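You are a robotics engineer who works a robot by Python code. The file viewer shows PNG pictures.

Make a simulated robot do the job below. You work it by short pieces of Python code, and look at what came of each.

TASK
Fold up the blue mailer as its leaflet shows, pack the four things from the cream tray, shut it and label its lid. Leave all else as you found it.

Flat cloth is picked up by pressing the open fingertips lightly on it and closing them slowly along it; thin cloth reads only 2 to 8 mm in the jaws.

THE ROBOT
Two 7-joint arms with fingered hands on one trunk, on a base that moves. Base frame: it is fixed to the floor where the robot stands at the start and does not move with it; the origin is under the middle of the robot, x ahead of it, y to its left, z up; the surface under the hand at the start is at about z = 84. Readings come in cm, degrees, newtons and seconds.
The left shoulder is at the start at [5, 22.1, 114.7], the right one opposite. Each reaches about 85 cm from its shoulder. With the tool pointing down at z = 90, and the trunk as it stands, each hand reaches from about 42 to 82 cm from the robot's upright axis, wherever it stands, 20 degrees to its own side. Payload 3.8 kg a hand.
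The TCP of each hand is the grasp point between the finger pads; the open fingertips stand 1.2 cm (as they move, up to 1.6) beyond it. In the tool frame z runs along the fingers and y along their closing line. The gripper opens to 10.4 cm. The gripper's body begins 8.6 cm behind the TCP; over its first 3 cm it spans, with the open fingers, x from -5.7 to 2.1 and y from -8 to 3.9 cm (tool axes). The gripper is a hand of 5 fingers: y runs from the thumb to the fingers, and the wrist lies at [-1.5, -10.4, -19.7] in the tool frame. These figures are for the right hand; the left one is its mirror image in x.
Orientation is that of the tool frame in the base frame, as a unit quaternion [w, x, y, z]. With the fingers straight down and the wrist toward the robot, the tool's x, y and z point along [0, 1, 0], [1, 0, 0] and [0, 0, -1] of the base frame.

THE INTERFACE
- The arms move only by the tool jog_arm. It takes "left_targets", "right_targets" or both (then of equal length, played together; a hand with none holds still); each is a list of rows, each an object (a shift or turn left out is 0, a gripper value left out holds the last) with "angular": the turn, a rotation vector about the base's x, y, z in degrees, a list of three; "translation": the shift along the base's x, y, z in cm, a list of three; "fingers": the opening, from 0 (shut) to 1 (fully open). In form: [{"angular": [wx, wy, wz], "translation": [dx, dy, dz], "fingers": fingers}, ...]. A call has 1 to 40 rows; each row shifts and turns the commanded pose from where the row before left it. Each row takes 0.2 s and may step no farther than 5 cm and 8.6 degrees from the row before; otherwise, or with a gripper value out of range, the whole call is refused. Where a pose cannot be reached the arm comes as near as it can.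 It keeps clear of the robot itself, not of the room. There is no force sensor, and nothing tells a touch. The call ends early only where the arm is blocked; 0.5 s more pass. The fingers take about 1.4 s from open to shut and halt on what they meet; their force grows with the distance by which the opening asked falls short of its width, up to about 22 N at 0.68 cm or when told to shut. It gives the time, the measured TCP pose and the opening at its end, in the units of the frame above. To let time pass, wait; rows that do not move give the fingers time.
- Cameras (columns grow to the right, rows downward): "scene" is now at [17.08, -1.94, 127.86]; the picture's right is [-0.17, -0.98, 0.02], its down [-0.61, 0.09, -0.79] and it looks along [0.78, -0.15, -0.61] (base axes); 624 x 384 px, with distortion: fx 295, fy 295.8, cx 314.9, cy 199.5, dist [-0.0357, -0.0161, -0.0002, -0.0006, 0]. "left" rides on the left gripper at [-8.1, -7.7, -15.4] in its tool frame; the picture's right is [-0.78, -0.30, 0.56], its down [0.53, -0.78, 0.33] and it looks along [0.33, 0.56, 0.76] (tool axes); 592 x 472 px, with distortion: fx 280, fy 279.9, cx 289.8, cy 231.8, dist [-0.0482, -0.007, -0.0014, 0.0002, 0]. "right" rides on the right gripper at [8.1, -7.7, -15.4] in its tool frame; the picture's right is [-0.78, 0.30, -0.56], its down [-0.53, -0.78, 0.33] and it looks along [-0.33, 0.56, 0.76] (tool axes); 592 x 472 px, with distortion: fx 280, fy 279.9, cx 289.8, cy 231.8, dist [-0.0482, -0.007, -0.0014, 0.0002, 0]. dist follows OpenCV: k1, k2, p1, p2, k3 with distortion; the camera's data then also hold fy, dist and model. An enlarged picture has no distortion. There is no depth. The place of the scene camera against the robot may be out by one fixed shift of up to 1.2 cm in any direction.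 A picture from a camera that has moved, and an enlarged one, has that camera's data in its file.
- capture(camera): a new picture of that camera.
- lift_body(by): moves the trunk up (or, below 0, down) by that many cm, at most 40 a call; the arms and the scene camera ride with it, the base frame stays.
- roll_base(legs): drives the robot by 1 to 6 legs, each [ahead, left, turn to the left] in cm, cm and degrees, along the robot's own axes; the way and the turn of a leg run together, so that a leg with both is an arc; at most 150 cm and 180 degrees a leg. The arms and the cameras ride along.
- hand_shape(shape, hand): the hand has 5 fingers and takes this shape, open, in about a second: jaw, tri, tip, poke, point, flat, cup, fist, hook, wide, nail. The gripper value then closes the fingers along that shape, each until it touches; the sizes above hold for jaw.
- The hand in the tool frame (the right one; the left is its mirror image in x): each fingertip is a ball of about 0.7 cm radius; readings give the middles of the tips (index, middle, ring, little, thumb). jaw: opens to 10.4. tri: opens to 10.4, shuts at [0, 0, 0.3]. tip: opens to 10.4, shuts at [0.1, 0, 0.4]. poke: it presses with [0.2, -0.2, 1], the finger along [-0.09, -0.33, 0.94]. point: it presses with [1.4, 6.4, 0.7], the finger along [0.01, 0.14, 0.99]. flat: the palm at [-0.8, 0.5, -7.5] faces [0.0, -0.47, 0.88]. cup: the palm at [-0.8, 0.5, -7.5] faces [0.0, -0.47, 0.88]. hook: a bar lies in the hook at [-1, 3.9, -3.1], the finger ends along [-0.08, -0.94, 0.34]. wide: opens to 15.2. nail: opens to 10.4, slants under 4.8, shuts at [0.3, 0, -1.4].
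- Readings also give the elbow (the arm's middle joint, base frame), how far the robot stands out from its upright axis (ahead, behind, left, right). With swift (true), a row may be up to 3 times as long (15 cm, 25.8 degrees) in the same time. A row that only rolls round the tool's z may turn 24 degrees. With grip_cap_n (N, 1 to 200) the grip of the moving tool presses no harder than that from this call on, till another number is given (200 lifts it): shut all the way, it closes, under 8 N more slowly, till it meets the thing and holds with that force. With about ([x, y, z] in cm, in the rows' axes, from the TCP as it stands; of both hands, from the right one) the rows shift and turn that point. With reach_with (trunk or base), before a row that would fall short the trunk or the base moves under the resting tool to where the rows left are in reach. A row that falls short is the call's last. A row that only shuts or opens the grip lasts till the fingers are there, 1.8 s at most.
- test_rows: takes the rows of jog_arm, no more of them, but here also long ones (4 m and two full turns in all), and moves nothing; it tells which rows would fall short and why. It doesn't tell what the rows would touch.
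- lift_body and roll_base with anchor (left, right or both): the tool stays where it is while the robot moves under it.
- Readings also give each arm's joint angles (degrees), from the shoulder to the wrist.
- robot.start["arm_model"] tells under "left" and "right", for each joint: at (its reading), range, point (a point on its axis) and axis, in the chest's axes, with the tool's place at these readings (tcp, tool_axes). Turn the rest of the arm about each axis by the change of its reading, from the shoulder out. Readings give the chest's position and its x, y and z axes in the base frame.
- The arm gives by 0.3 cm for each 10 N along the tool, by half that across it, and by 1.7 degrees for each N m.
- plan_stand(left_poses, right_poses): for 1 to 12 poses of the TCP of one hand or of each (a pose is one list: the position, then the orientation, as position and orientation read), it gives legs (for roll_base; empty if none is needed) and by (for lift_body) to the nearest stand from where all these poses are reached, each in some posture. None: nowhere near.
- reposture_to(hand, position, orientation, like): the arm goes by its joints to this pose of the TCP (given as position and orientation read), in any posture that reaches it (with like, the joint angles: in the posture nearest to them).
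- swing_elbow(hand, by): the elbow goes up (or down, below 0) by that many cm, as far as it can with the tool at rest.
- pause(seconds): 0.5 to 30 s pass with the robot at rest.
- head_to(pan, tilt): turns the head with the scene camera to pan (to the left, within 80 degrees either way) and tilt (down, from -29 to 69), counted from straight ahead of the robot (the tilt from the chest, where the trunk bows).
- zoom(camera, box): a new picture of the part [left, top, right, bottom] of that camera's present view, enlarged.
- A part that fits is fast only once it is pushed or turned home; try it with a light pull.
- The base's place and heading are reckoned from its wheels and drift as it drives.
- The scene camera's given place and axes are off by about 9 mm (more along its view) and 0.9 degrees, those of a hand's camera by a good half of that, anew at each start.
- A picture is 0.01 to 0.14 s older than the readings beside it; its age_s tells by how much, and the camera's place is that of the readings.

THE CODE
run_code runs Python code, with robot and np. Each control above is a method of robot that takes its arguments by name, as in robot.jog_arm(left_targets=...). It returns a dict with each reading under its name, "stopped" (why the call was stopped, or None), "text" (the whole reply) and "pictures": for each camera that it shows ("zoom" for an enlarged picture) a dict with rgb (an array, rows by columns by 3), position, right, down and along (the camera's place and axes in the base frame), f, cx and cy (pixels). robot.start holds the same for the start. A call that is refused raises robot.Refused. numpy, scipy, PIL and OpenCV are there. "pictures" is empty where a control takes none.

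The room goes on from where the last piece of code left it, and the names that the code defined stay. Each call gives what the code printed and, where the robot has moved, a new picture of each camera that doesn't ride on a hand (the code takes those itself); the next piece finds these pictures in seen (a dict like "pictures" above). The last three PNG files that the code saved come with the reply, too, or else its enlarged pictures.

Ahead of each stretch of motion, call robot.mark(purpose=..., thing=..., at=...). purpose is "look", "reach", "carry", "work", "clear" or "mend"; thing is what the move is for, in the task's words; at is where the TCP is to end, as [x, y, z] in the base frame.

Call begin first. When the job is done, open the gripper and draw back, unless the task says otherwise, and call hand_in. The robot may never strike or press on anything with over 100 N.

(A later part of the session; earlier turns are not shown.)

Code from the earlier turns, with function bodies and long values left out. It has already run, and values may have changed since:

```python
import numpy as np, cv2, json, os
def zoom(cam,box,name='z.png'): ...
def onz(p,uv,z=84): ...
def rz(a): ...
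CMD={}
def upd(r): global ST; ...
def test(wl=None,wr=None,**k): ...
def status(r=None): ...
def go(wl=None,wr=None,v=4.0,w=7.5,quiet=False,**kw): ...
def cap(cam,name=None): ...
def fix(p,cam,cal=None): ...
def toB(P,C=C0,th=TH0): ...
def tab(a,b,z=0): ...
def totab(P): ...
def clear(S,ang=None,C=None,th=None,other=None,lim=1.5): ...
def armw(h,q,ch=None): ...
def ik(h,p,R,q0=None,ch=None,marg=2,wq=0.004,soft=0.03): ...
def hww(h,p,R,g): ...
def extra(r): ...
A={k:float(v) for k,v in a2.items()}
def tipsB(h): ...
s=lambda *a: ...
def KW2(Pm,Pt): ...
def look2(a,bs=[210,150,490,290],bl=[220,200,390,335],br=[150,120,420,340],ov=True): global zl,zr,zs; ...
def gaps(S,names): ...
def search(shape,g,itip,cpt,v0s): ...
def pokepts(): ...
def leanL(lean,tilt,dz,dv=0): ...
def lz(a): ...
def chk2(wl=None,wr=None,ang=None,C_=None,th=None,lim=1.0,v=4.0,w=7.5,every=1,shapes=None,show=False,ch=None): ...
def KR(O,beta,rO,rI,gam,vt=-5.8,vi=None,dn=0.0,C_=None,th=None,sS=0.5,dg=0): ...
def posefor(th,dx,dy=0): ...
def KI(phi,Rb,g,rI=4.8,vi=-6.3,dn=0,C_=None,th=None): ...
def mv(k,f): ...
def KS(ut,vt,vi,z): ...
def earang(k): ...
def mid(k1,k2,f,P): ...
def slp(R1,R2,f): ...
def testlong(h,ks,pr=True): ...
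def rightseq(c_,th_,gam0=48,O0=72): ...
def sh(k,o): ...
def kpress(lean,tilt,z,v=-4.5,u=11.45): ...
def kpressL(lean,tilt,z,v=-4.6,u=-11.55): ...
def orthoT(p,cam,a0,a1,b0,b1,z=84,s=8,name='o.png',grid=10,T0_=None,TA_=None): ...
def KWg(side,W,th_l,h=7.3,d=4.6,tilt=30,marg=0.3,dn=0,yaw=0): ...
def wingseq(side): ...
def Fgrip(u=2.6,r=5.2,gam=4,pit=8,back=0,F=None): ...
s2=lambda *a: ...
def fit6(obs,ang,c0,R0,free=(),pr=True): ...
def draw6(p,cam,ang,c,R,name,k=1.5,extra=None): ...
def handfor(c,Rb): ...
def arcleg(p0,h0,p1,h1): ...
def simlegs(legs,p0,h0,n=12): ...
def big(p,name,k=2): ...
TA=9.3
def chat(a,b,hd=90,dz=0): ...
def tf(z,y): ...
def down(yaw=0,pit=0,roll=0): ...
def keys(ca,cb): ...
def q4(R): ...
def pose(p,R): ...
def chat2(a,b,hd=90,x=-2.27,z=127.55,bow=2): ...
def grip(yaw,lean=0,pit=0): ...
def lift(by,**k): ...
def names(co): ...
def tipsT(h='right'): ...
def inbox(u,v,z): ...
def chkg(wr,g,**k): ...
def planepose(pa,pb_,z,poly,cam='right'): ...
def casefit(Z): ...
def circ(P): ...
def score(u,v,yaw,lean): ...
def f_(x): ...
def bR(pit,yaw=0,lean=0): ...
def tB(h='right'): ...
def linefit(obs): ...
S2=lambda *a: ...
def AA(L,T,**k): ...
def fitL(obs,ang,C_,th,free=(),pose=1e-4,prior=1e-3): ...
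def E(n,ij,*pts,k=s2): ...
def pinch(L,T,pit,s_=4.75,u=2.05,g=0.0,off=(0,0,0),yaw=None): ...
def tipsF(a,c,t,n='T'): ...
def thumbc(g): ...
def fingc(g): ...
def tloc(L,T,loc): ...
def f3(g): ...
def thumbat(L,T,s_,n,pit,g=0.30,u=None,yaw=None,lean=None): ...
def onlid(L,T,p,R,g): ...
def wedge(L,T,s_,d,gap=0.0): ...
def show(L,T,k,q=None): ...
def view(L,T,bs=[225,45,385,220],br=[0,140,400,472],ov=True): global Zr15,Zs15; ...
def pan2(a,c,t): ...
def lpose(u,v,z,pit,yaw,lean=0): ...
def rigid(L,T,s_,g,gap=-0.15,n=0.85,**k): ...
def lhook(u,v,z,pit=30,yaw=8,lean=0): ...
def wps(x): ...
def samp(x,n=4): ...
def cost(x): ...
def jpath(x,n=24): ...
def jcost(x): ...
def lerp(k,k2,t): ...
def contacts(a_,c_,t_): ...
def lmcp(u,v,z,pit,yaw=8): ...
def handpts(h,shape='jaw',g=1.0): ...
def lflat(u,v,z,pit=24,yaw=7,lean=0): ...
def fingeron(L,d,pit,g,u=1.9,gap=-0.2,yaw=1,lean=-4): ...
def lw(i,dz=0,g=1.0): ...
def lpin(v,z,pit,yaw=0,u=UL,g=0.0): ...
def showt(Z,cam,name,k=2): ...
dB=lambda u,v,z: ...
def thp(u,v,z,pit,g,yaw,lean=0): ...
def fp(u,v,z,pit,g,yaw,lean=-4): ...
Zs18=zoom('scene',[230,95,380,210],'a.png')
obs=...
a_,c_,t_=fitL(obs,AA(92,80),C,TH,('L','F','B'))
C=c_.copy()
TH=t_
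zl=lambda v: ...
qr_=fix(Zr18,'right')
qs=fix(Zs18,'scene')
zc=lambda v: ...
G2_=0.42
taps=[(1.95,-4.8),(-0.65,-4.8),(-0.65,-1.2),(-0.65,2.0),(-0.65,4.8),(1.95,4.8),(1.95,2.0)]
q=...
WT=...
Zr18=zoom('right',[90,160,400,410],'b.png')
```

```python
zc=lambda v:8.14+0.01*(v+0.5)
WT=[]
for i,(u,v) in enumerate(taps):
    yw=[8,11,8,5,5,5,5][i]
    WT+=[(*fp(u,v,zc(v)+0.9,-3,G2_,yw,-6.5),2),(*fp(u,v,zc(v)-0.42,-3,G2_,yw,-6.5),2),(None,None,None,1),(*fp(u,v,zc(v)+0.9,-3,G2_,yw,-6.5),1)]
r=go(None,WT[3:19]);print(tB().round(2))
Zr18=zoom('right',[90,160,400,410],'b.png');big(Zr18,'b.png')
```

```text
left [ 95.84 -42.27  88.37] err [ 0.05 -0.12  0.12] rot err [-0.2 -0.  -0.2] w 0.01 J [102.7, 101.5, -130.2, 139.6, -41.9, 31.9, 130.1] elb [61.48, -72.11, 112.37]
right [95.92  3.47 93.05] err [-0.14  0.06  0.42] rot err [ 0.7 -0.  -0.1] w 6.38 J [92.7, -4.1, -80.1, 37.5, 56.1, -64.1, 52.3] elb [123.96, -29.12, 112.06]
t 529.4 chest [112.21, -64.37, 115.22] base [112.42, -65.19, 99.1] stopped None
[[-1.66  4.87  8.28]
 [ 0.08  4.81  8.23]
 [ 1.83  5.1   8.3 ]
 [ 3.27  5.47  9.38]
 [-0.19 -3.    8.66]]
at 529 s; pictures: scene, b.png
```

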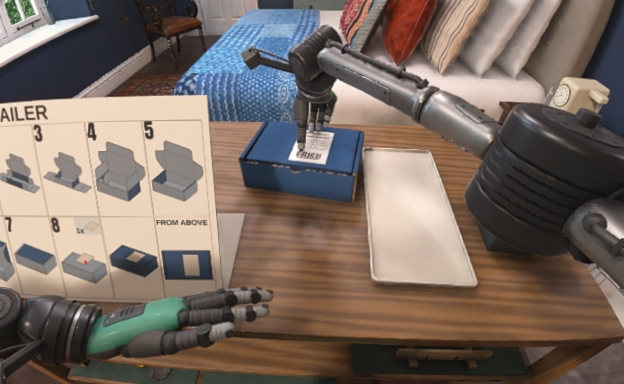

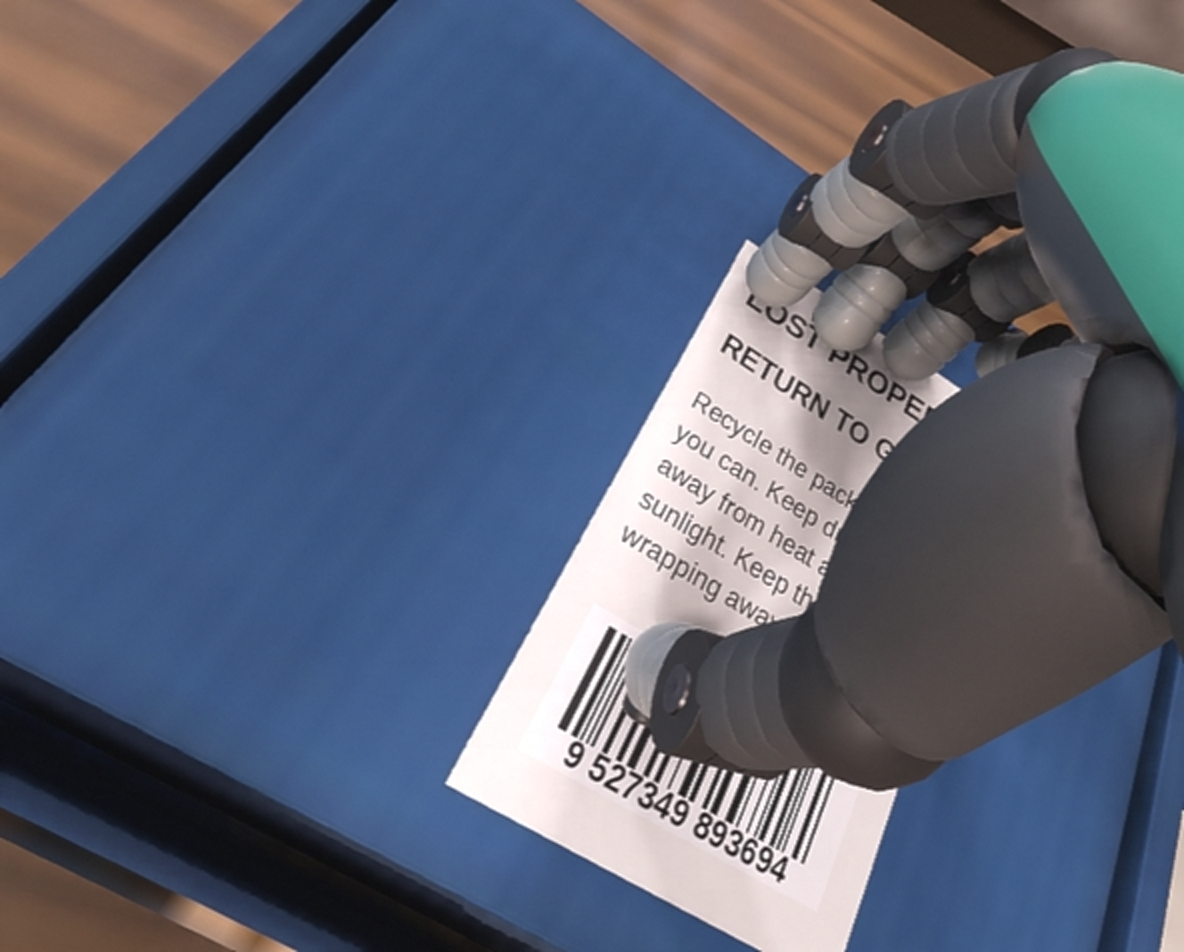

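```python
r=go(None,WT[19:27],quiet=True);status()
kz1=(WT[27][0]+[0,0,2.5]+rz(TA).apply([1.0,-1.0,0]),WT[27][1],0.55)
kz2=(tab(82,-36,21),grip(-3,-3,12),0.8)
chk2(None,[WT[27],kz1,kz2],None,lim=4)
robot.mark(purpose='clear',thing='the labelled mailer',at=[float(x) for x in kz2[0]])
r=go(None,[WT[27],kz1,kz2])
Zs19=zoom('scene',[232,108,372,208],'a.png');big(Zs19,'a.png')
Rv=cap('right');big(Rv,'b.png')
Sv=cap('scene');big(Sv,'c.png')
```

```text
left [ 95.88 -42.29  88.39] err [ 0.09 -0.14  0.14] rot err [ 0.  -0.1 -0.1] w 0.01 J [102.7, 101.5, -130.3, 139.5, -41.8, 31.9, 130.0] elb [61.71, -71.82, 112.44]
right [98.66  0.64 93.09] err [0.01 0.03 0.49] rot err [ 0.6 -0.  -0.2] w 6.4 J [91.9, 8.2, -82.3, 59.2, 54.9, -68.8, 61.5] elb [130.22, -27.88, 112.11]
t 532.0 chest [112.25, -64.41, 115.25] base [112.43, -65.19, 99.1] stopped None
0 right [98.7  0.6 93.9]  F:2.5(thumb9) WR:2.6(lit0)
1 right [99.8 -0.2 96.4]  F:3.9(thumb9) WR:1.8(lit1)
2 right [102.4  -1.6  98.1]  WR:0.2(lit3)
3 right [105.   -3.   99.9]  WR:0.4(ring9)
4 right [107.5  -4.4 101.6]  WR:1.5(mid9)
5 right [110.1  -5.8 103.3]  WR:3.0(idx9)
6 right [112.7  -7.1 105. ] [ 98.  43. -78. 111.  50. -81.  71.] 
left [ 95.9  -42.23  88.27] err [ 0.11 -0.08  0.02] rot err [-0.1 -0.1 -0. ] w 0.01 J [102.8, 101.2, -130.6, 139.3, -41.5, 31.7, 129.6] elb [61.68, -71.76, 112.68]
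right [112.62  -7.33 104.94] err [-0.08 -0.18 -0.06] rot err [-0.1 -0.1 -0.2] w 11.64 J [99.5, 43.9, -79.5, 111.4, 50.2, -80.8, 71.5] elb [147.45, -31.07, 115.69]
t 533.9 chest [112.23, -64.25, 115.35] base [112.42, -65.19, 99.1] stopped None
at 534 s; pictures: scene, a.png, b.png, c.png
```

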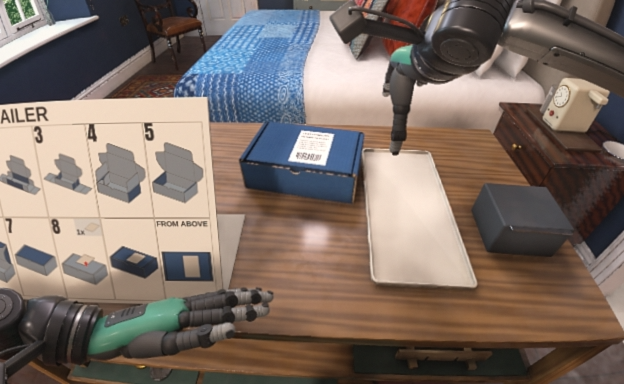

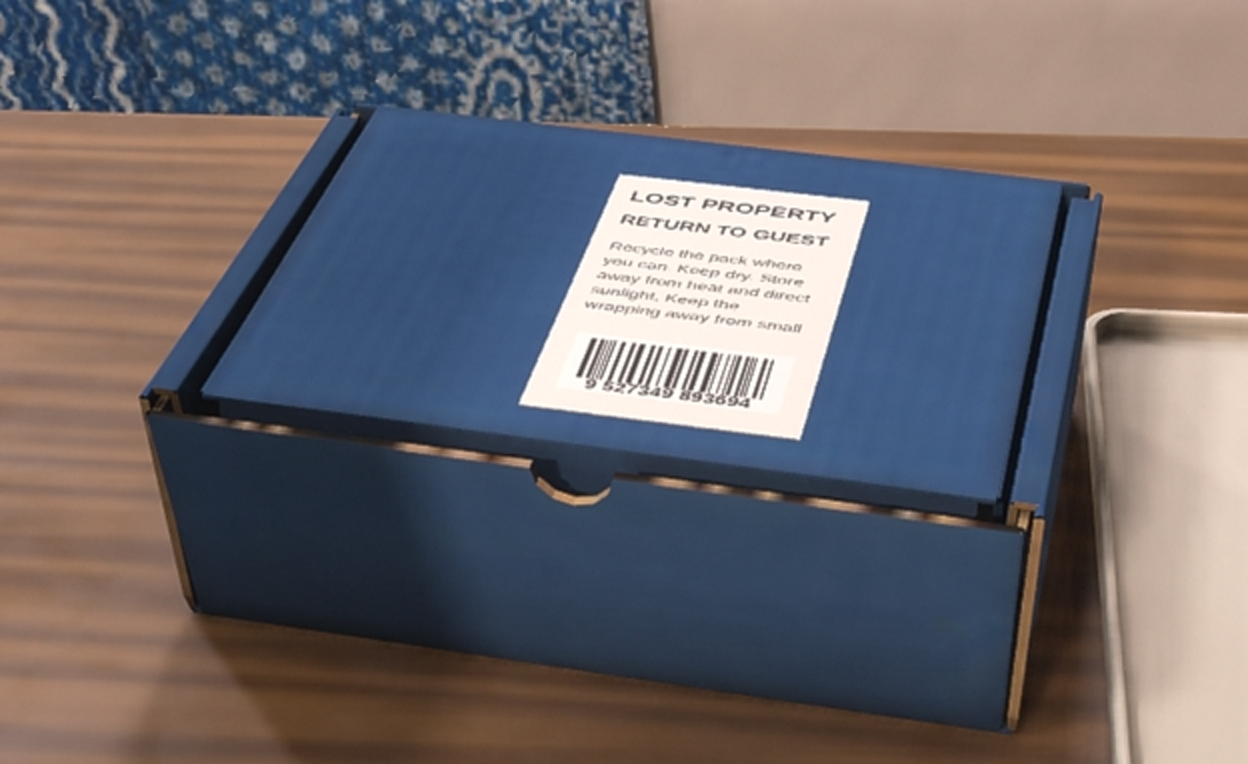

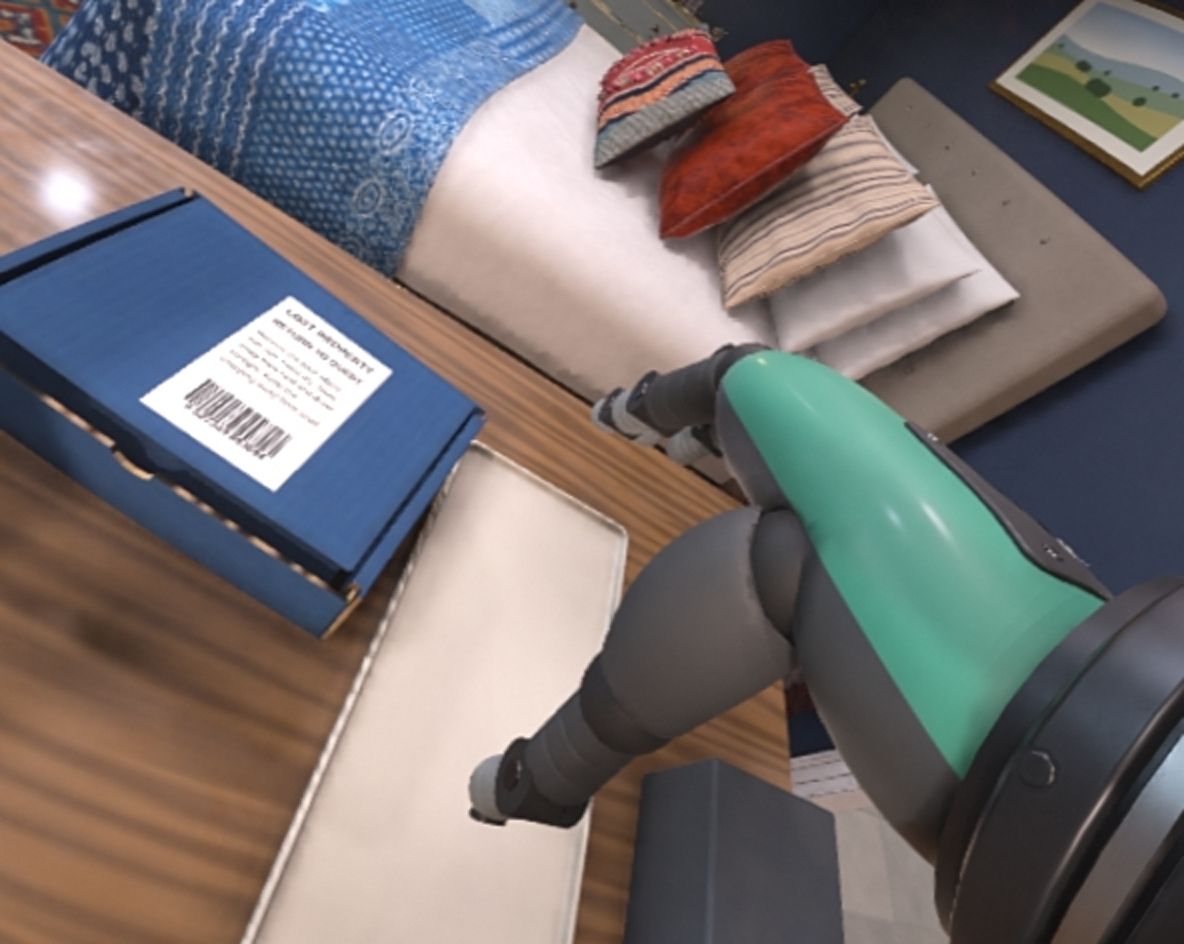

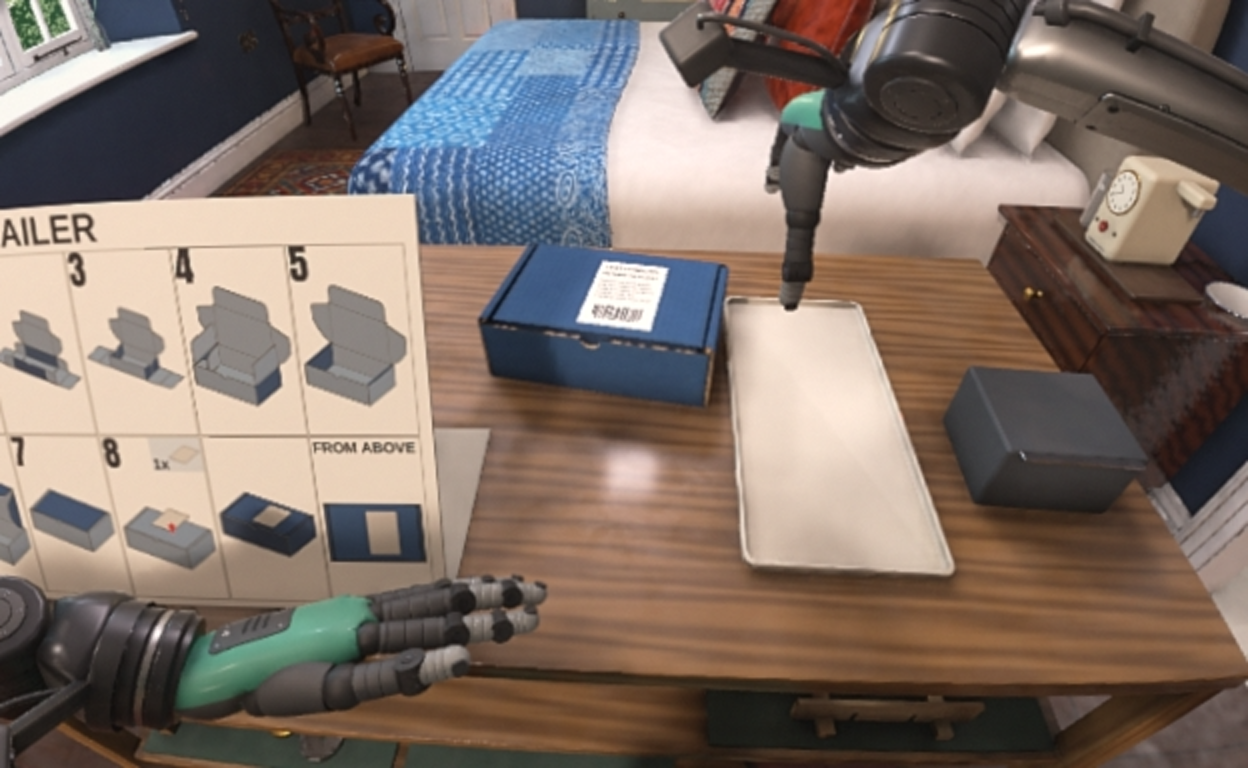

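```python
r=robot.pause(seconds=4);upd(r)
Zs20=zoom('scene',[232,108,372,208],'a.png');big(Zs20,'a.png')
print('picture change',np.abs(cv2.GaussianBlur(Zs20['rgb'],(5,5),0).astype(float)-cv2.GaussianBlur(Zs19['rgb'],(5,5),0)).mean().round(2))
obs=[('scene',Zs19,E('Fo',2,(140,398))+E('Fo',6,(1046,519))+E('Fo',1,(193,611))+E('Fo',0,(1015,731))+E('Lo',3,(202,394))+E('Lo',2,(997,501))+E('Lo',(0,1),(420,112),(1000,176)))]
a_,c_,t_=fitL(obs,AA(92,80),C,TH,('L',))
qs=fix(Zs19,'scene')
Lq=toB(onz(qs,[s2(*u) for u in [(620,175),(868,201),(801,439),(519,404)]],84.25+7.5),c_,t_);print(Lq.round(2),Lq.mean(0).round(2))
Dq=toB(onz(qs,[s2(*u) for u in [(376,107),(1063,184),(997,501),(202,394)]],84.25+7.5),c_,t_);print('lid',Dq.round(2),Dq.mean(0).round(2))
d=(Lq[0]-Lq[3]+Lq[1]-Lq[2]);print('label skew',np.degrees(np.arctan2(d[0],d[1])).round(1))
q0=fix(Sv,'scene');print('stand plate corner',totab(onz(q0,[s2(490,429)],84.3)).round(1),'tray',totab(onz(q0,[s2(*u) for u in [(725,297),(862,302),(957,577),(742,570)]],85.5)).round(1).tolist())
Zq=zoom('right',[40,130,260,330],'b.png');big(Zq,'b.png')
```

```text
picture change 1.5
C [[ 67.58 -23.93   0.25]] th 0.2 {'L': 94.1} Labs 94.0 res [ 0.2  0.2 -0.5  0.1  0.1  0.1 -0.4 -0.  -0.1  0.   0.2 -0.  -0.2 -0.2]
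[[-2.21  5.64  7.5 ]
 [ 5.3   5.75  7.5 ]
 [ 5.45 -6.23  7.5 ]
 [-2.05 -6.29  7.5 ]] [ 1.62 -0.28  7.5 ]
lid [[-10.65   8.03   7.5 ]
 [ 10.86   7.97   7.5 ]
 [ 10.69  -7.73   7.5 ]
 [-10.32  -7.62   7.5 ]] [0.14 0.16 7.5 ]
label skew -0.7
stand plate corner [[ 56.4 -37.9   0.3]] tray [[81.1, -14.9, 1.5], [98.2, -15.0, 1.5], [96.6, -53.1, 1.5], [79.7, -53.1, 1.5]]
at 538 s; pictures: scene, a.png, b.png
```

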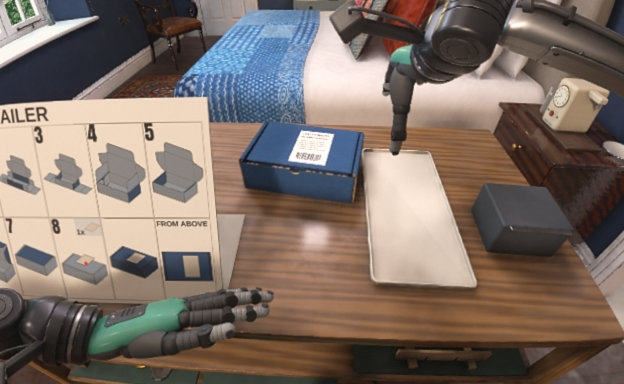

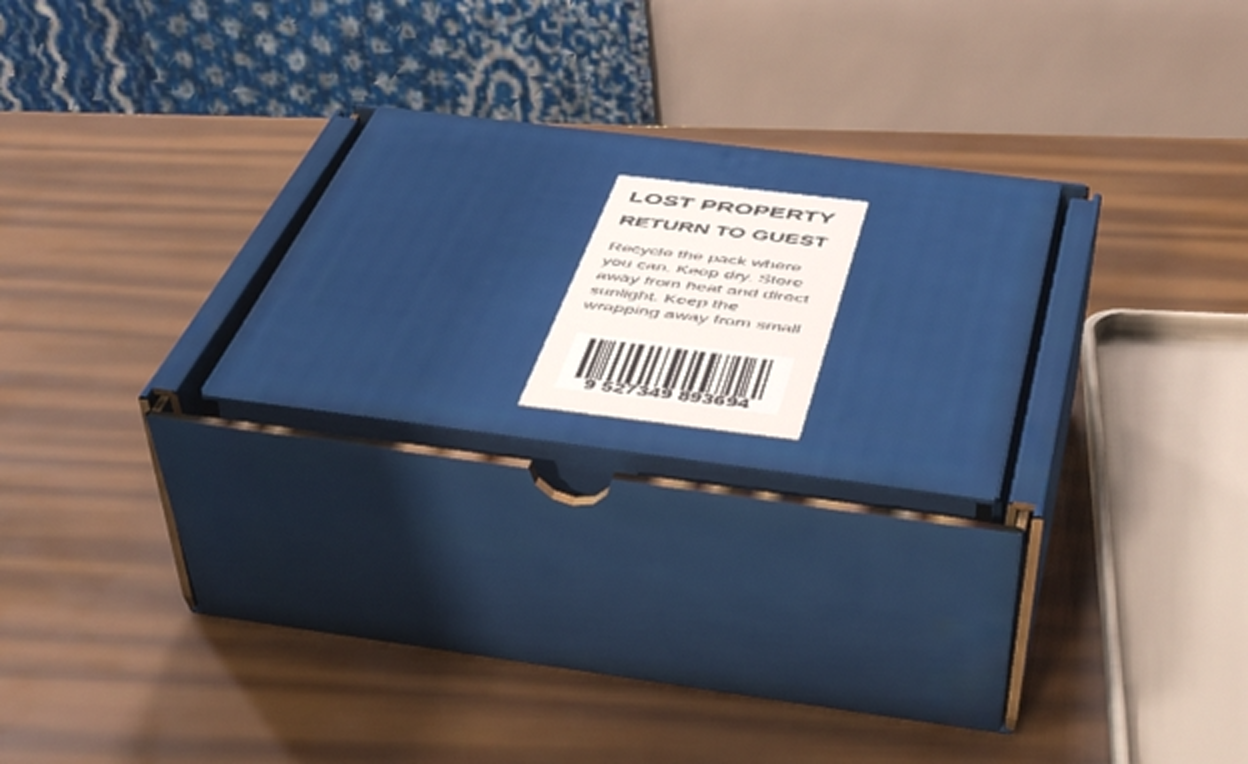

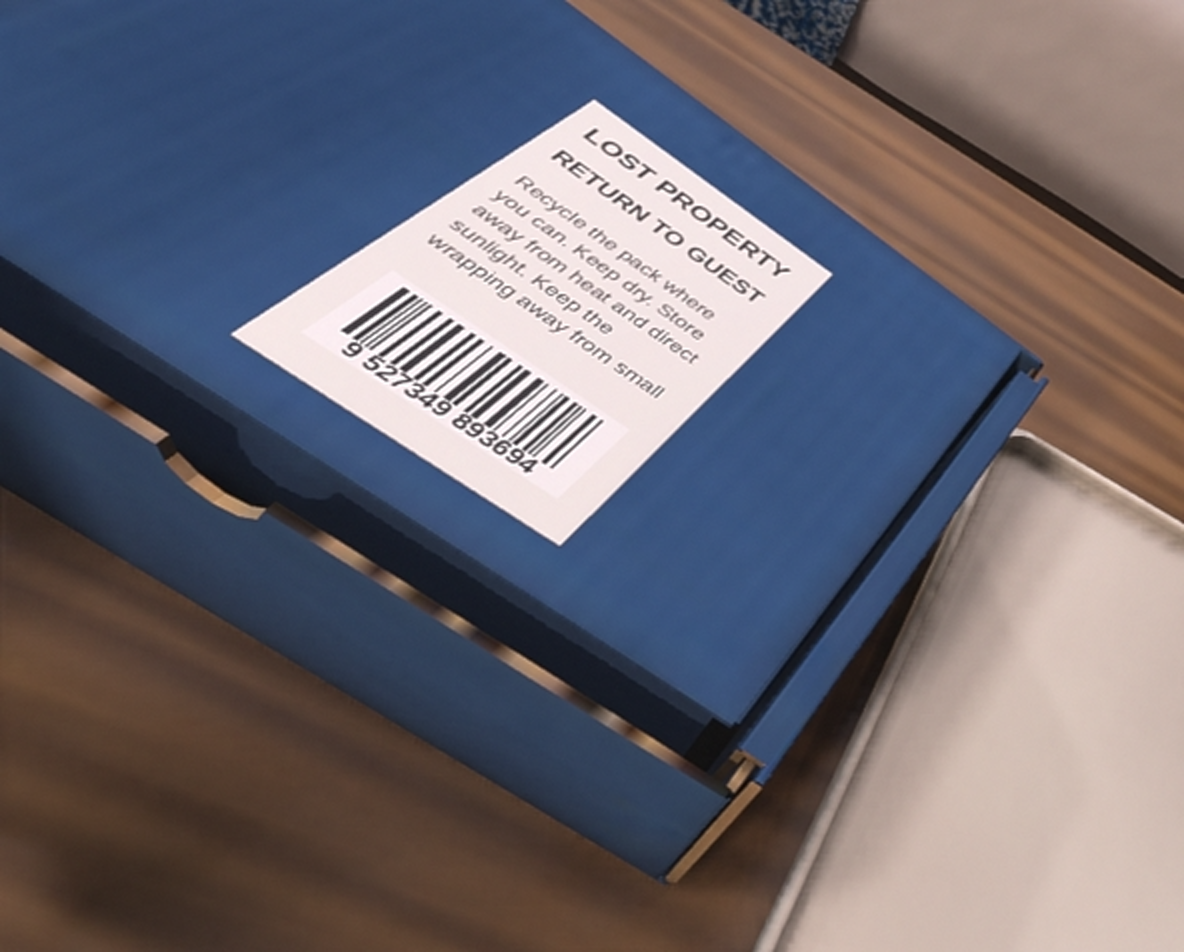

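Request:
hand_in()

```text
Handed in.
```

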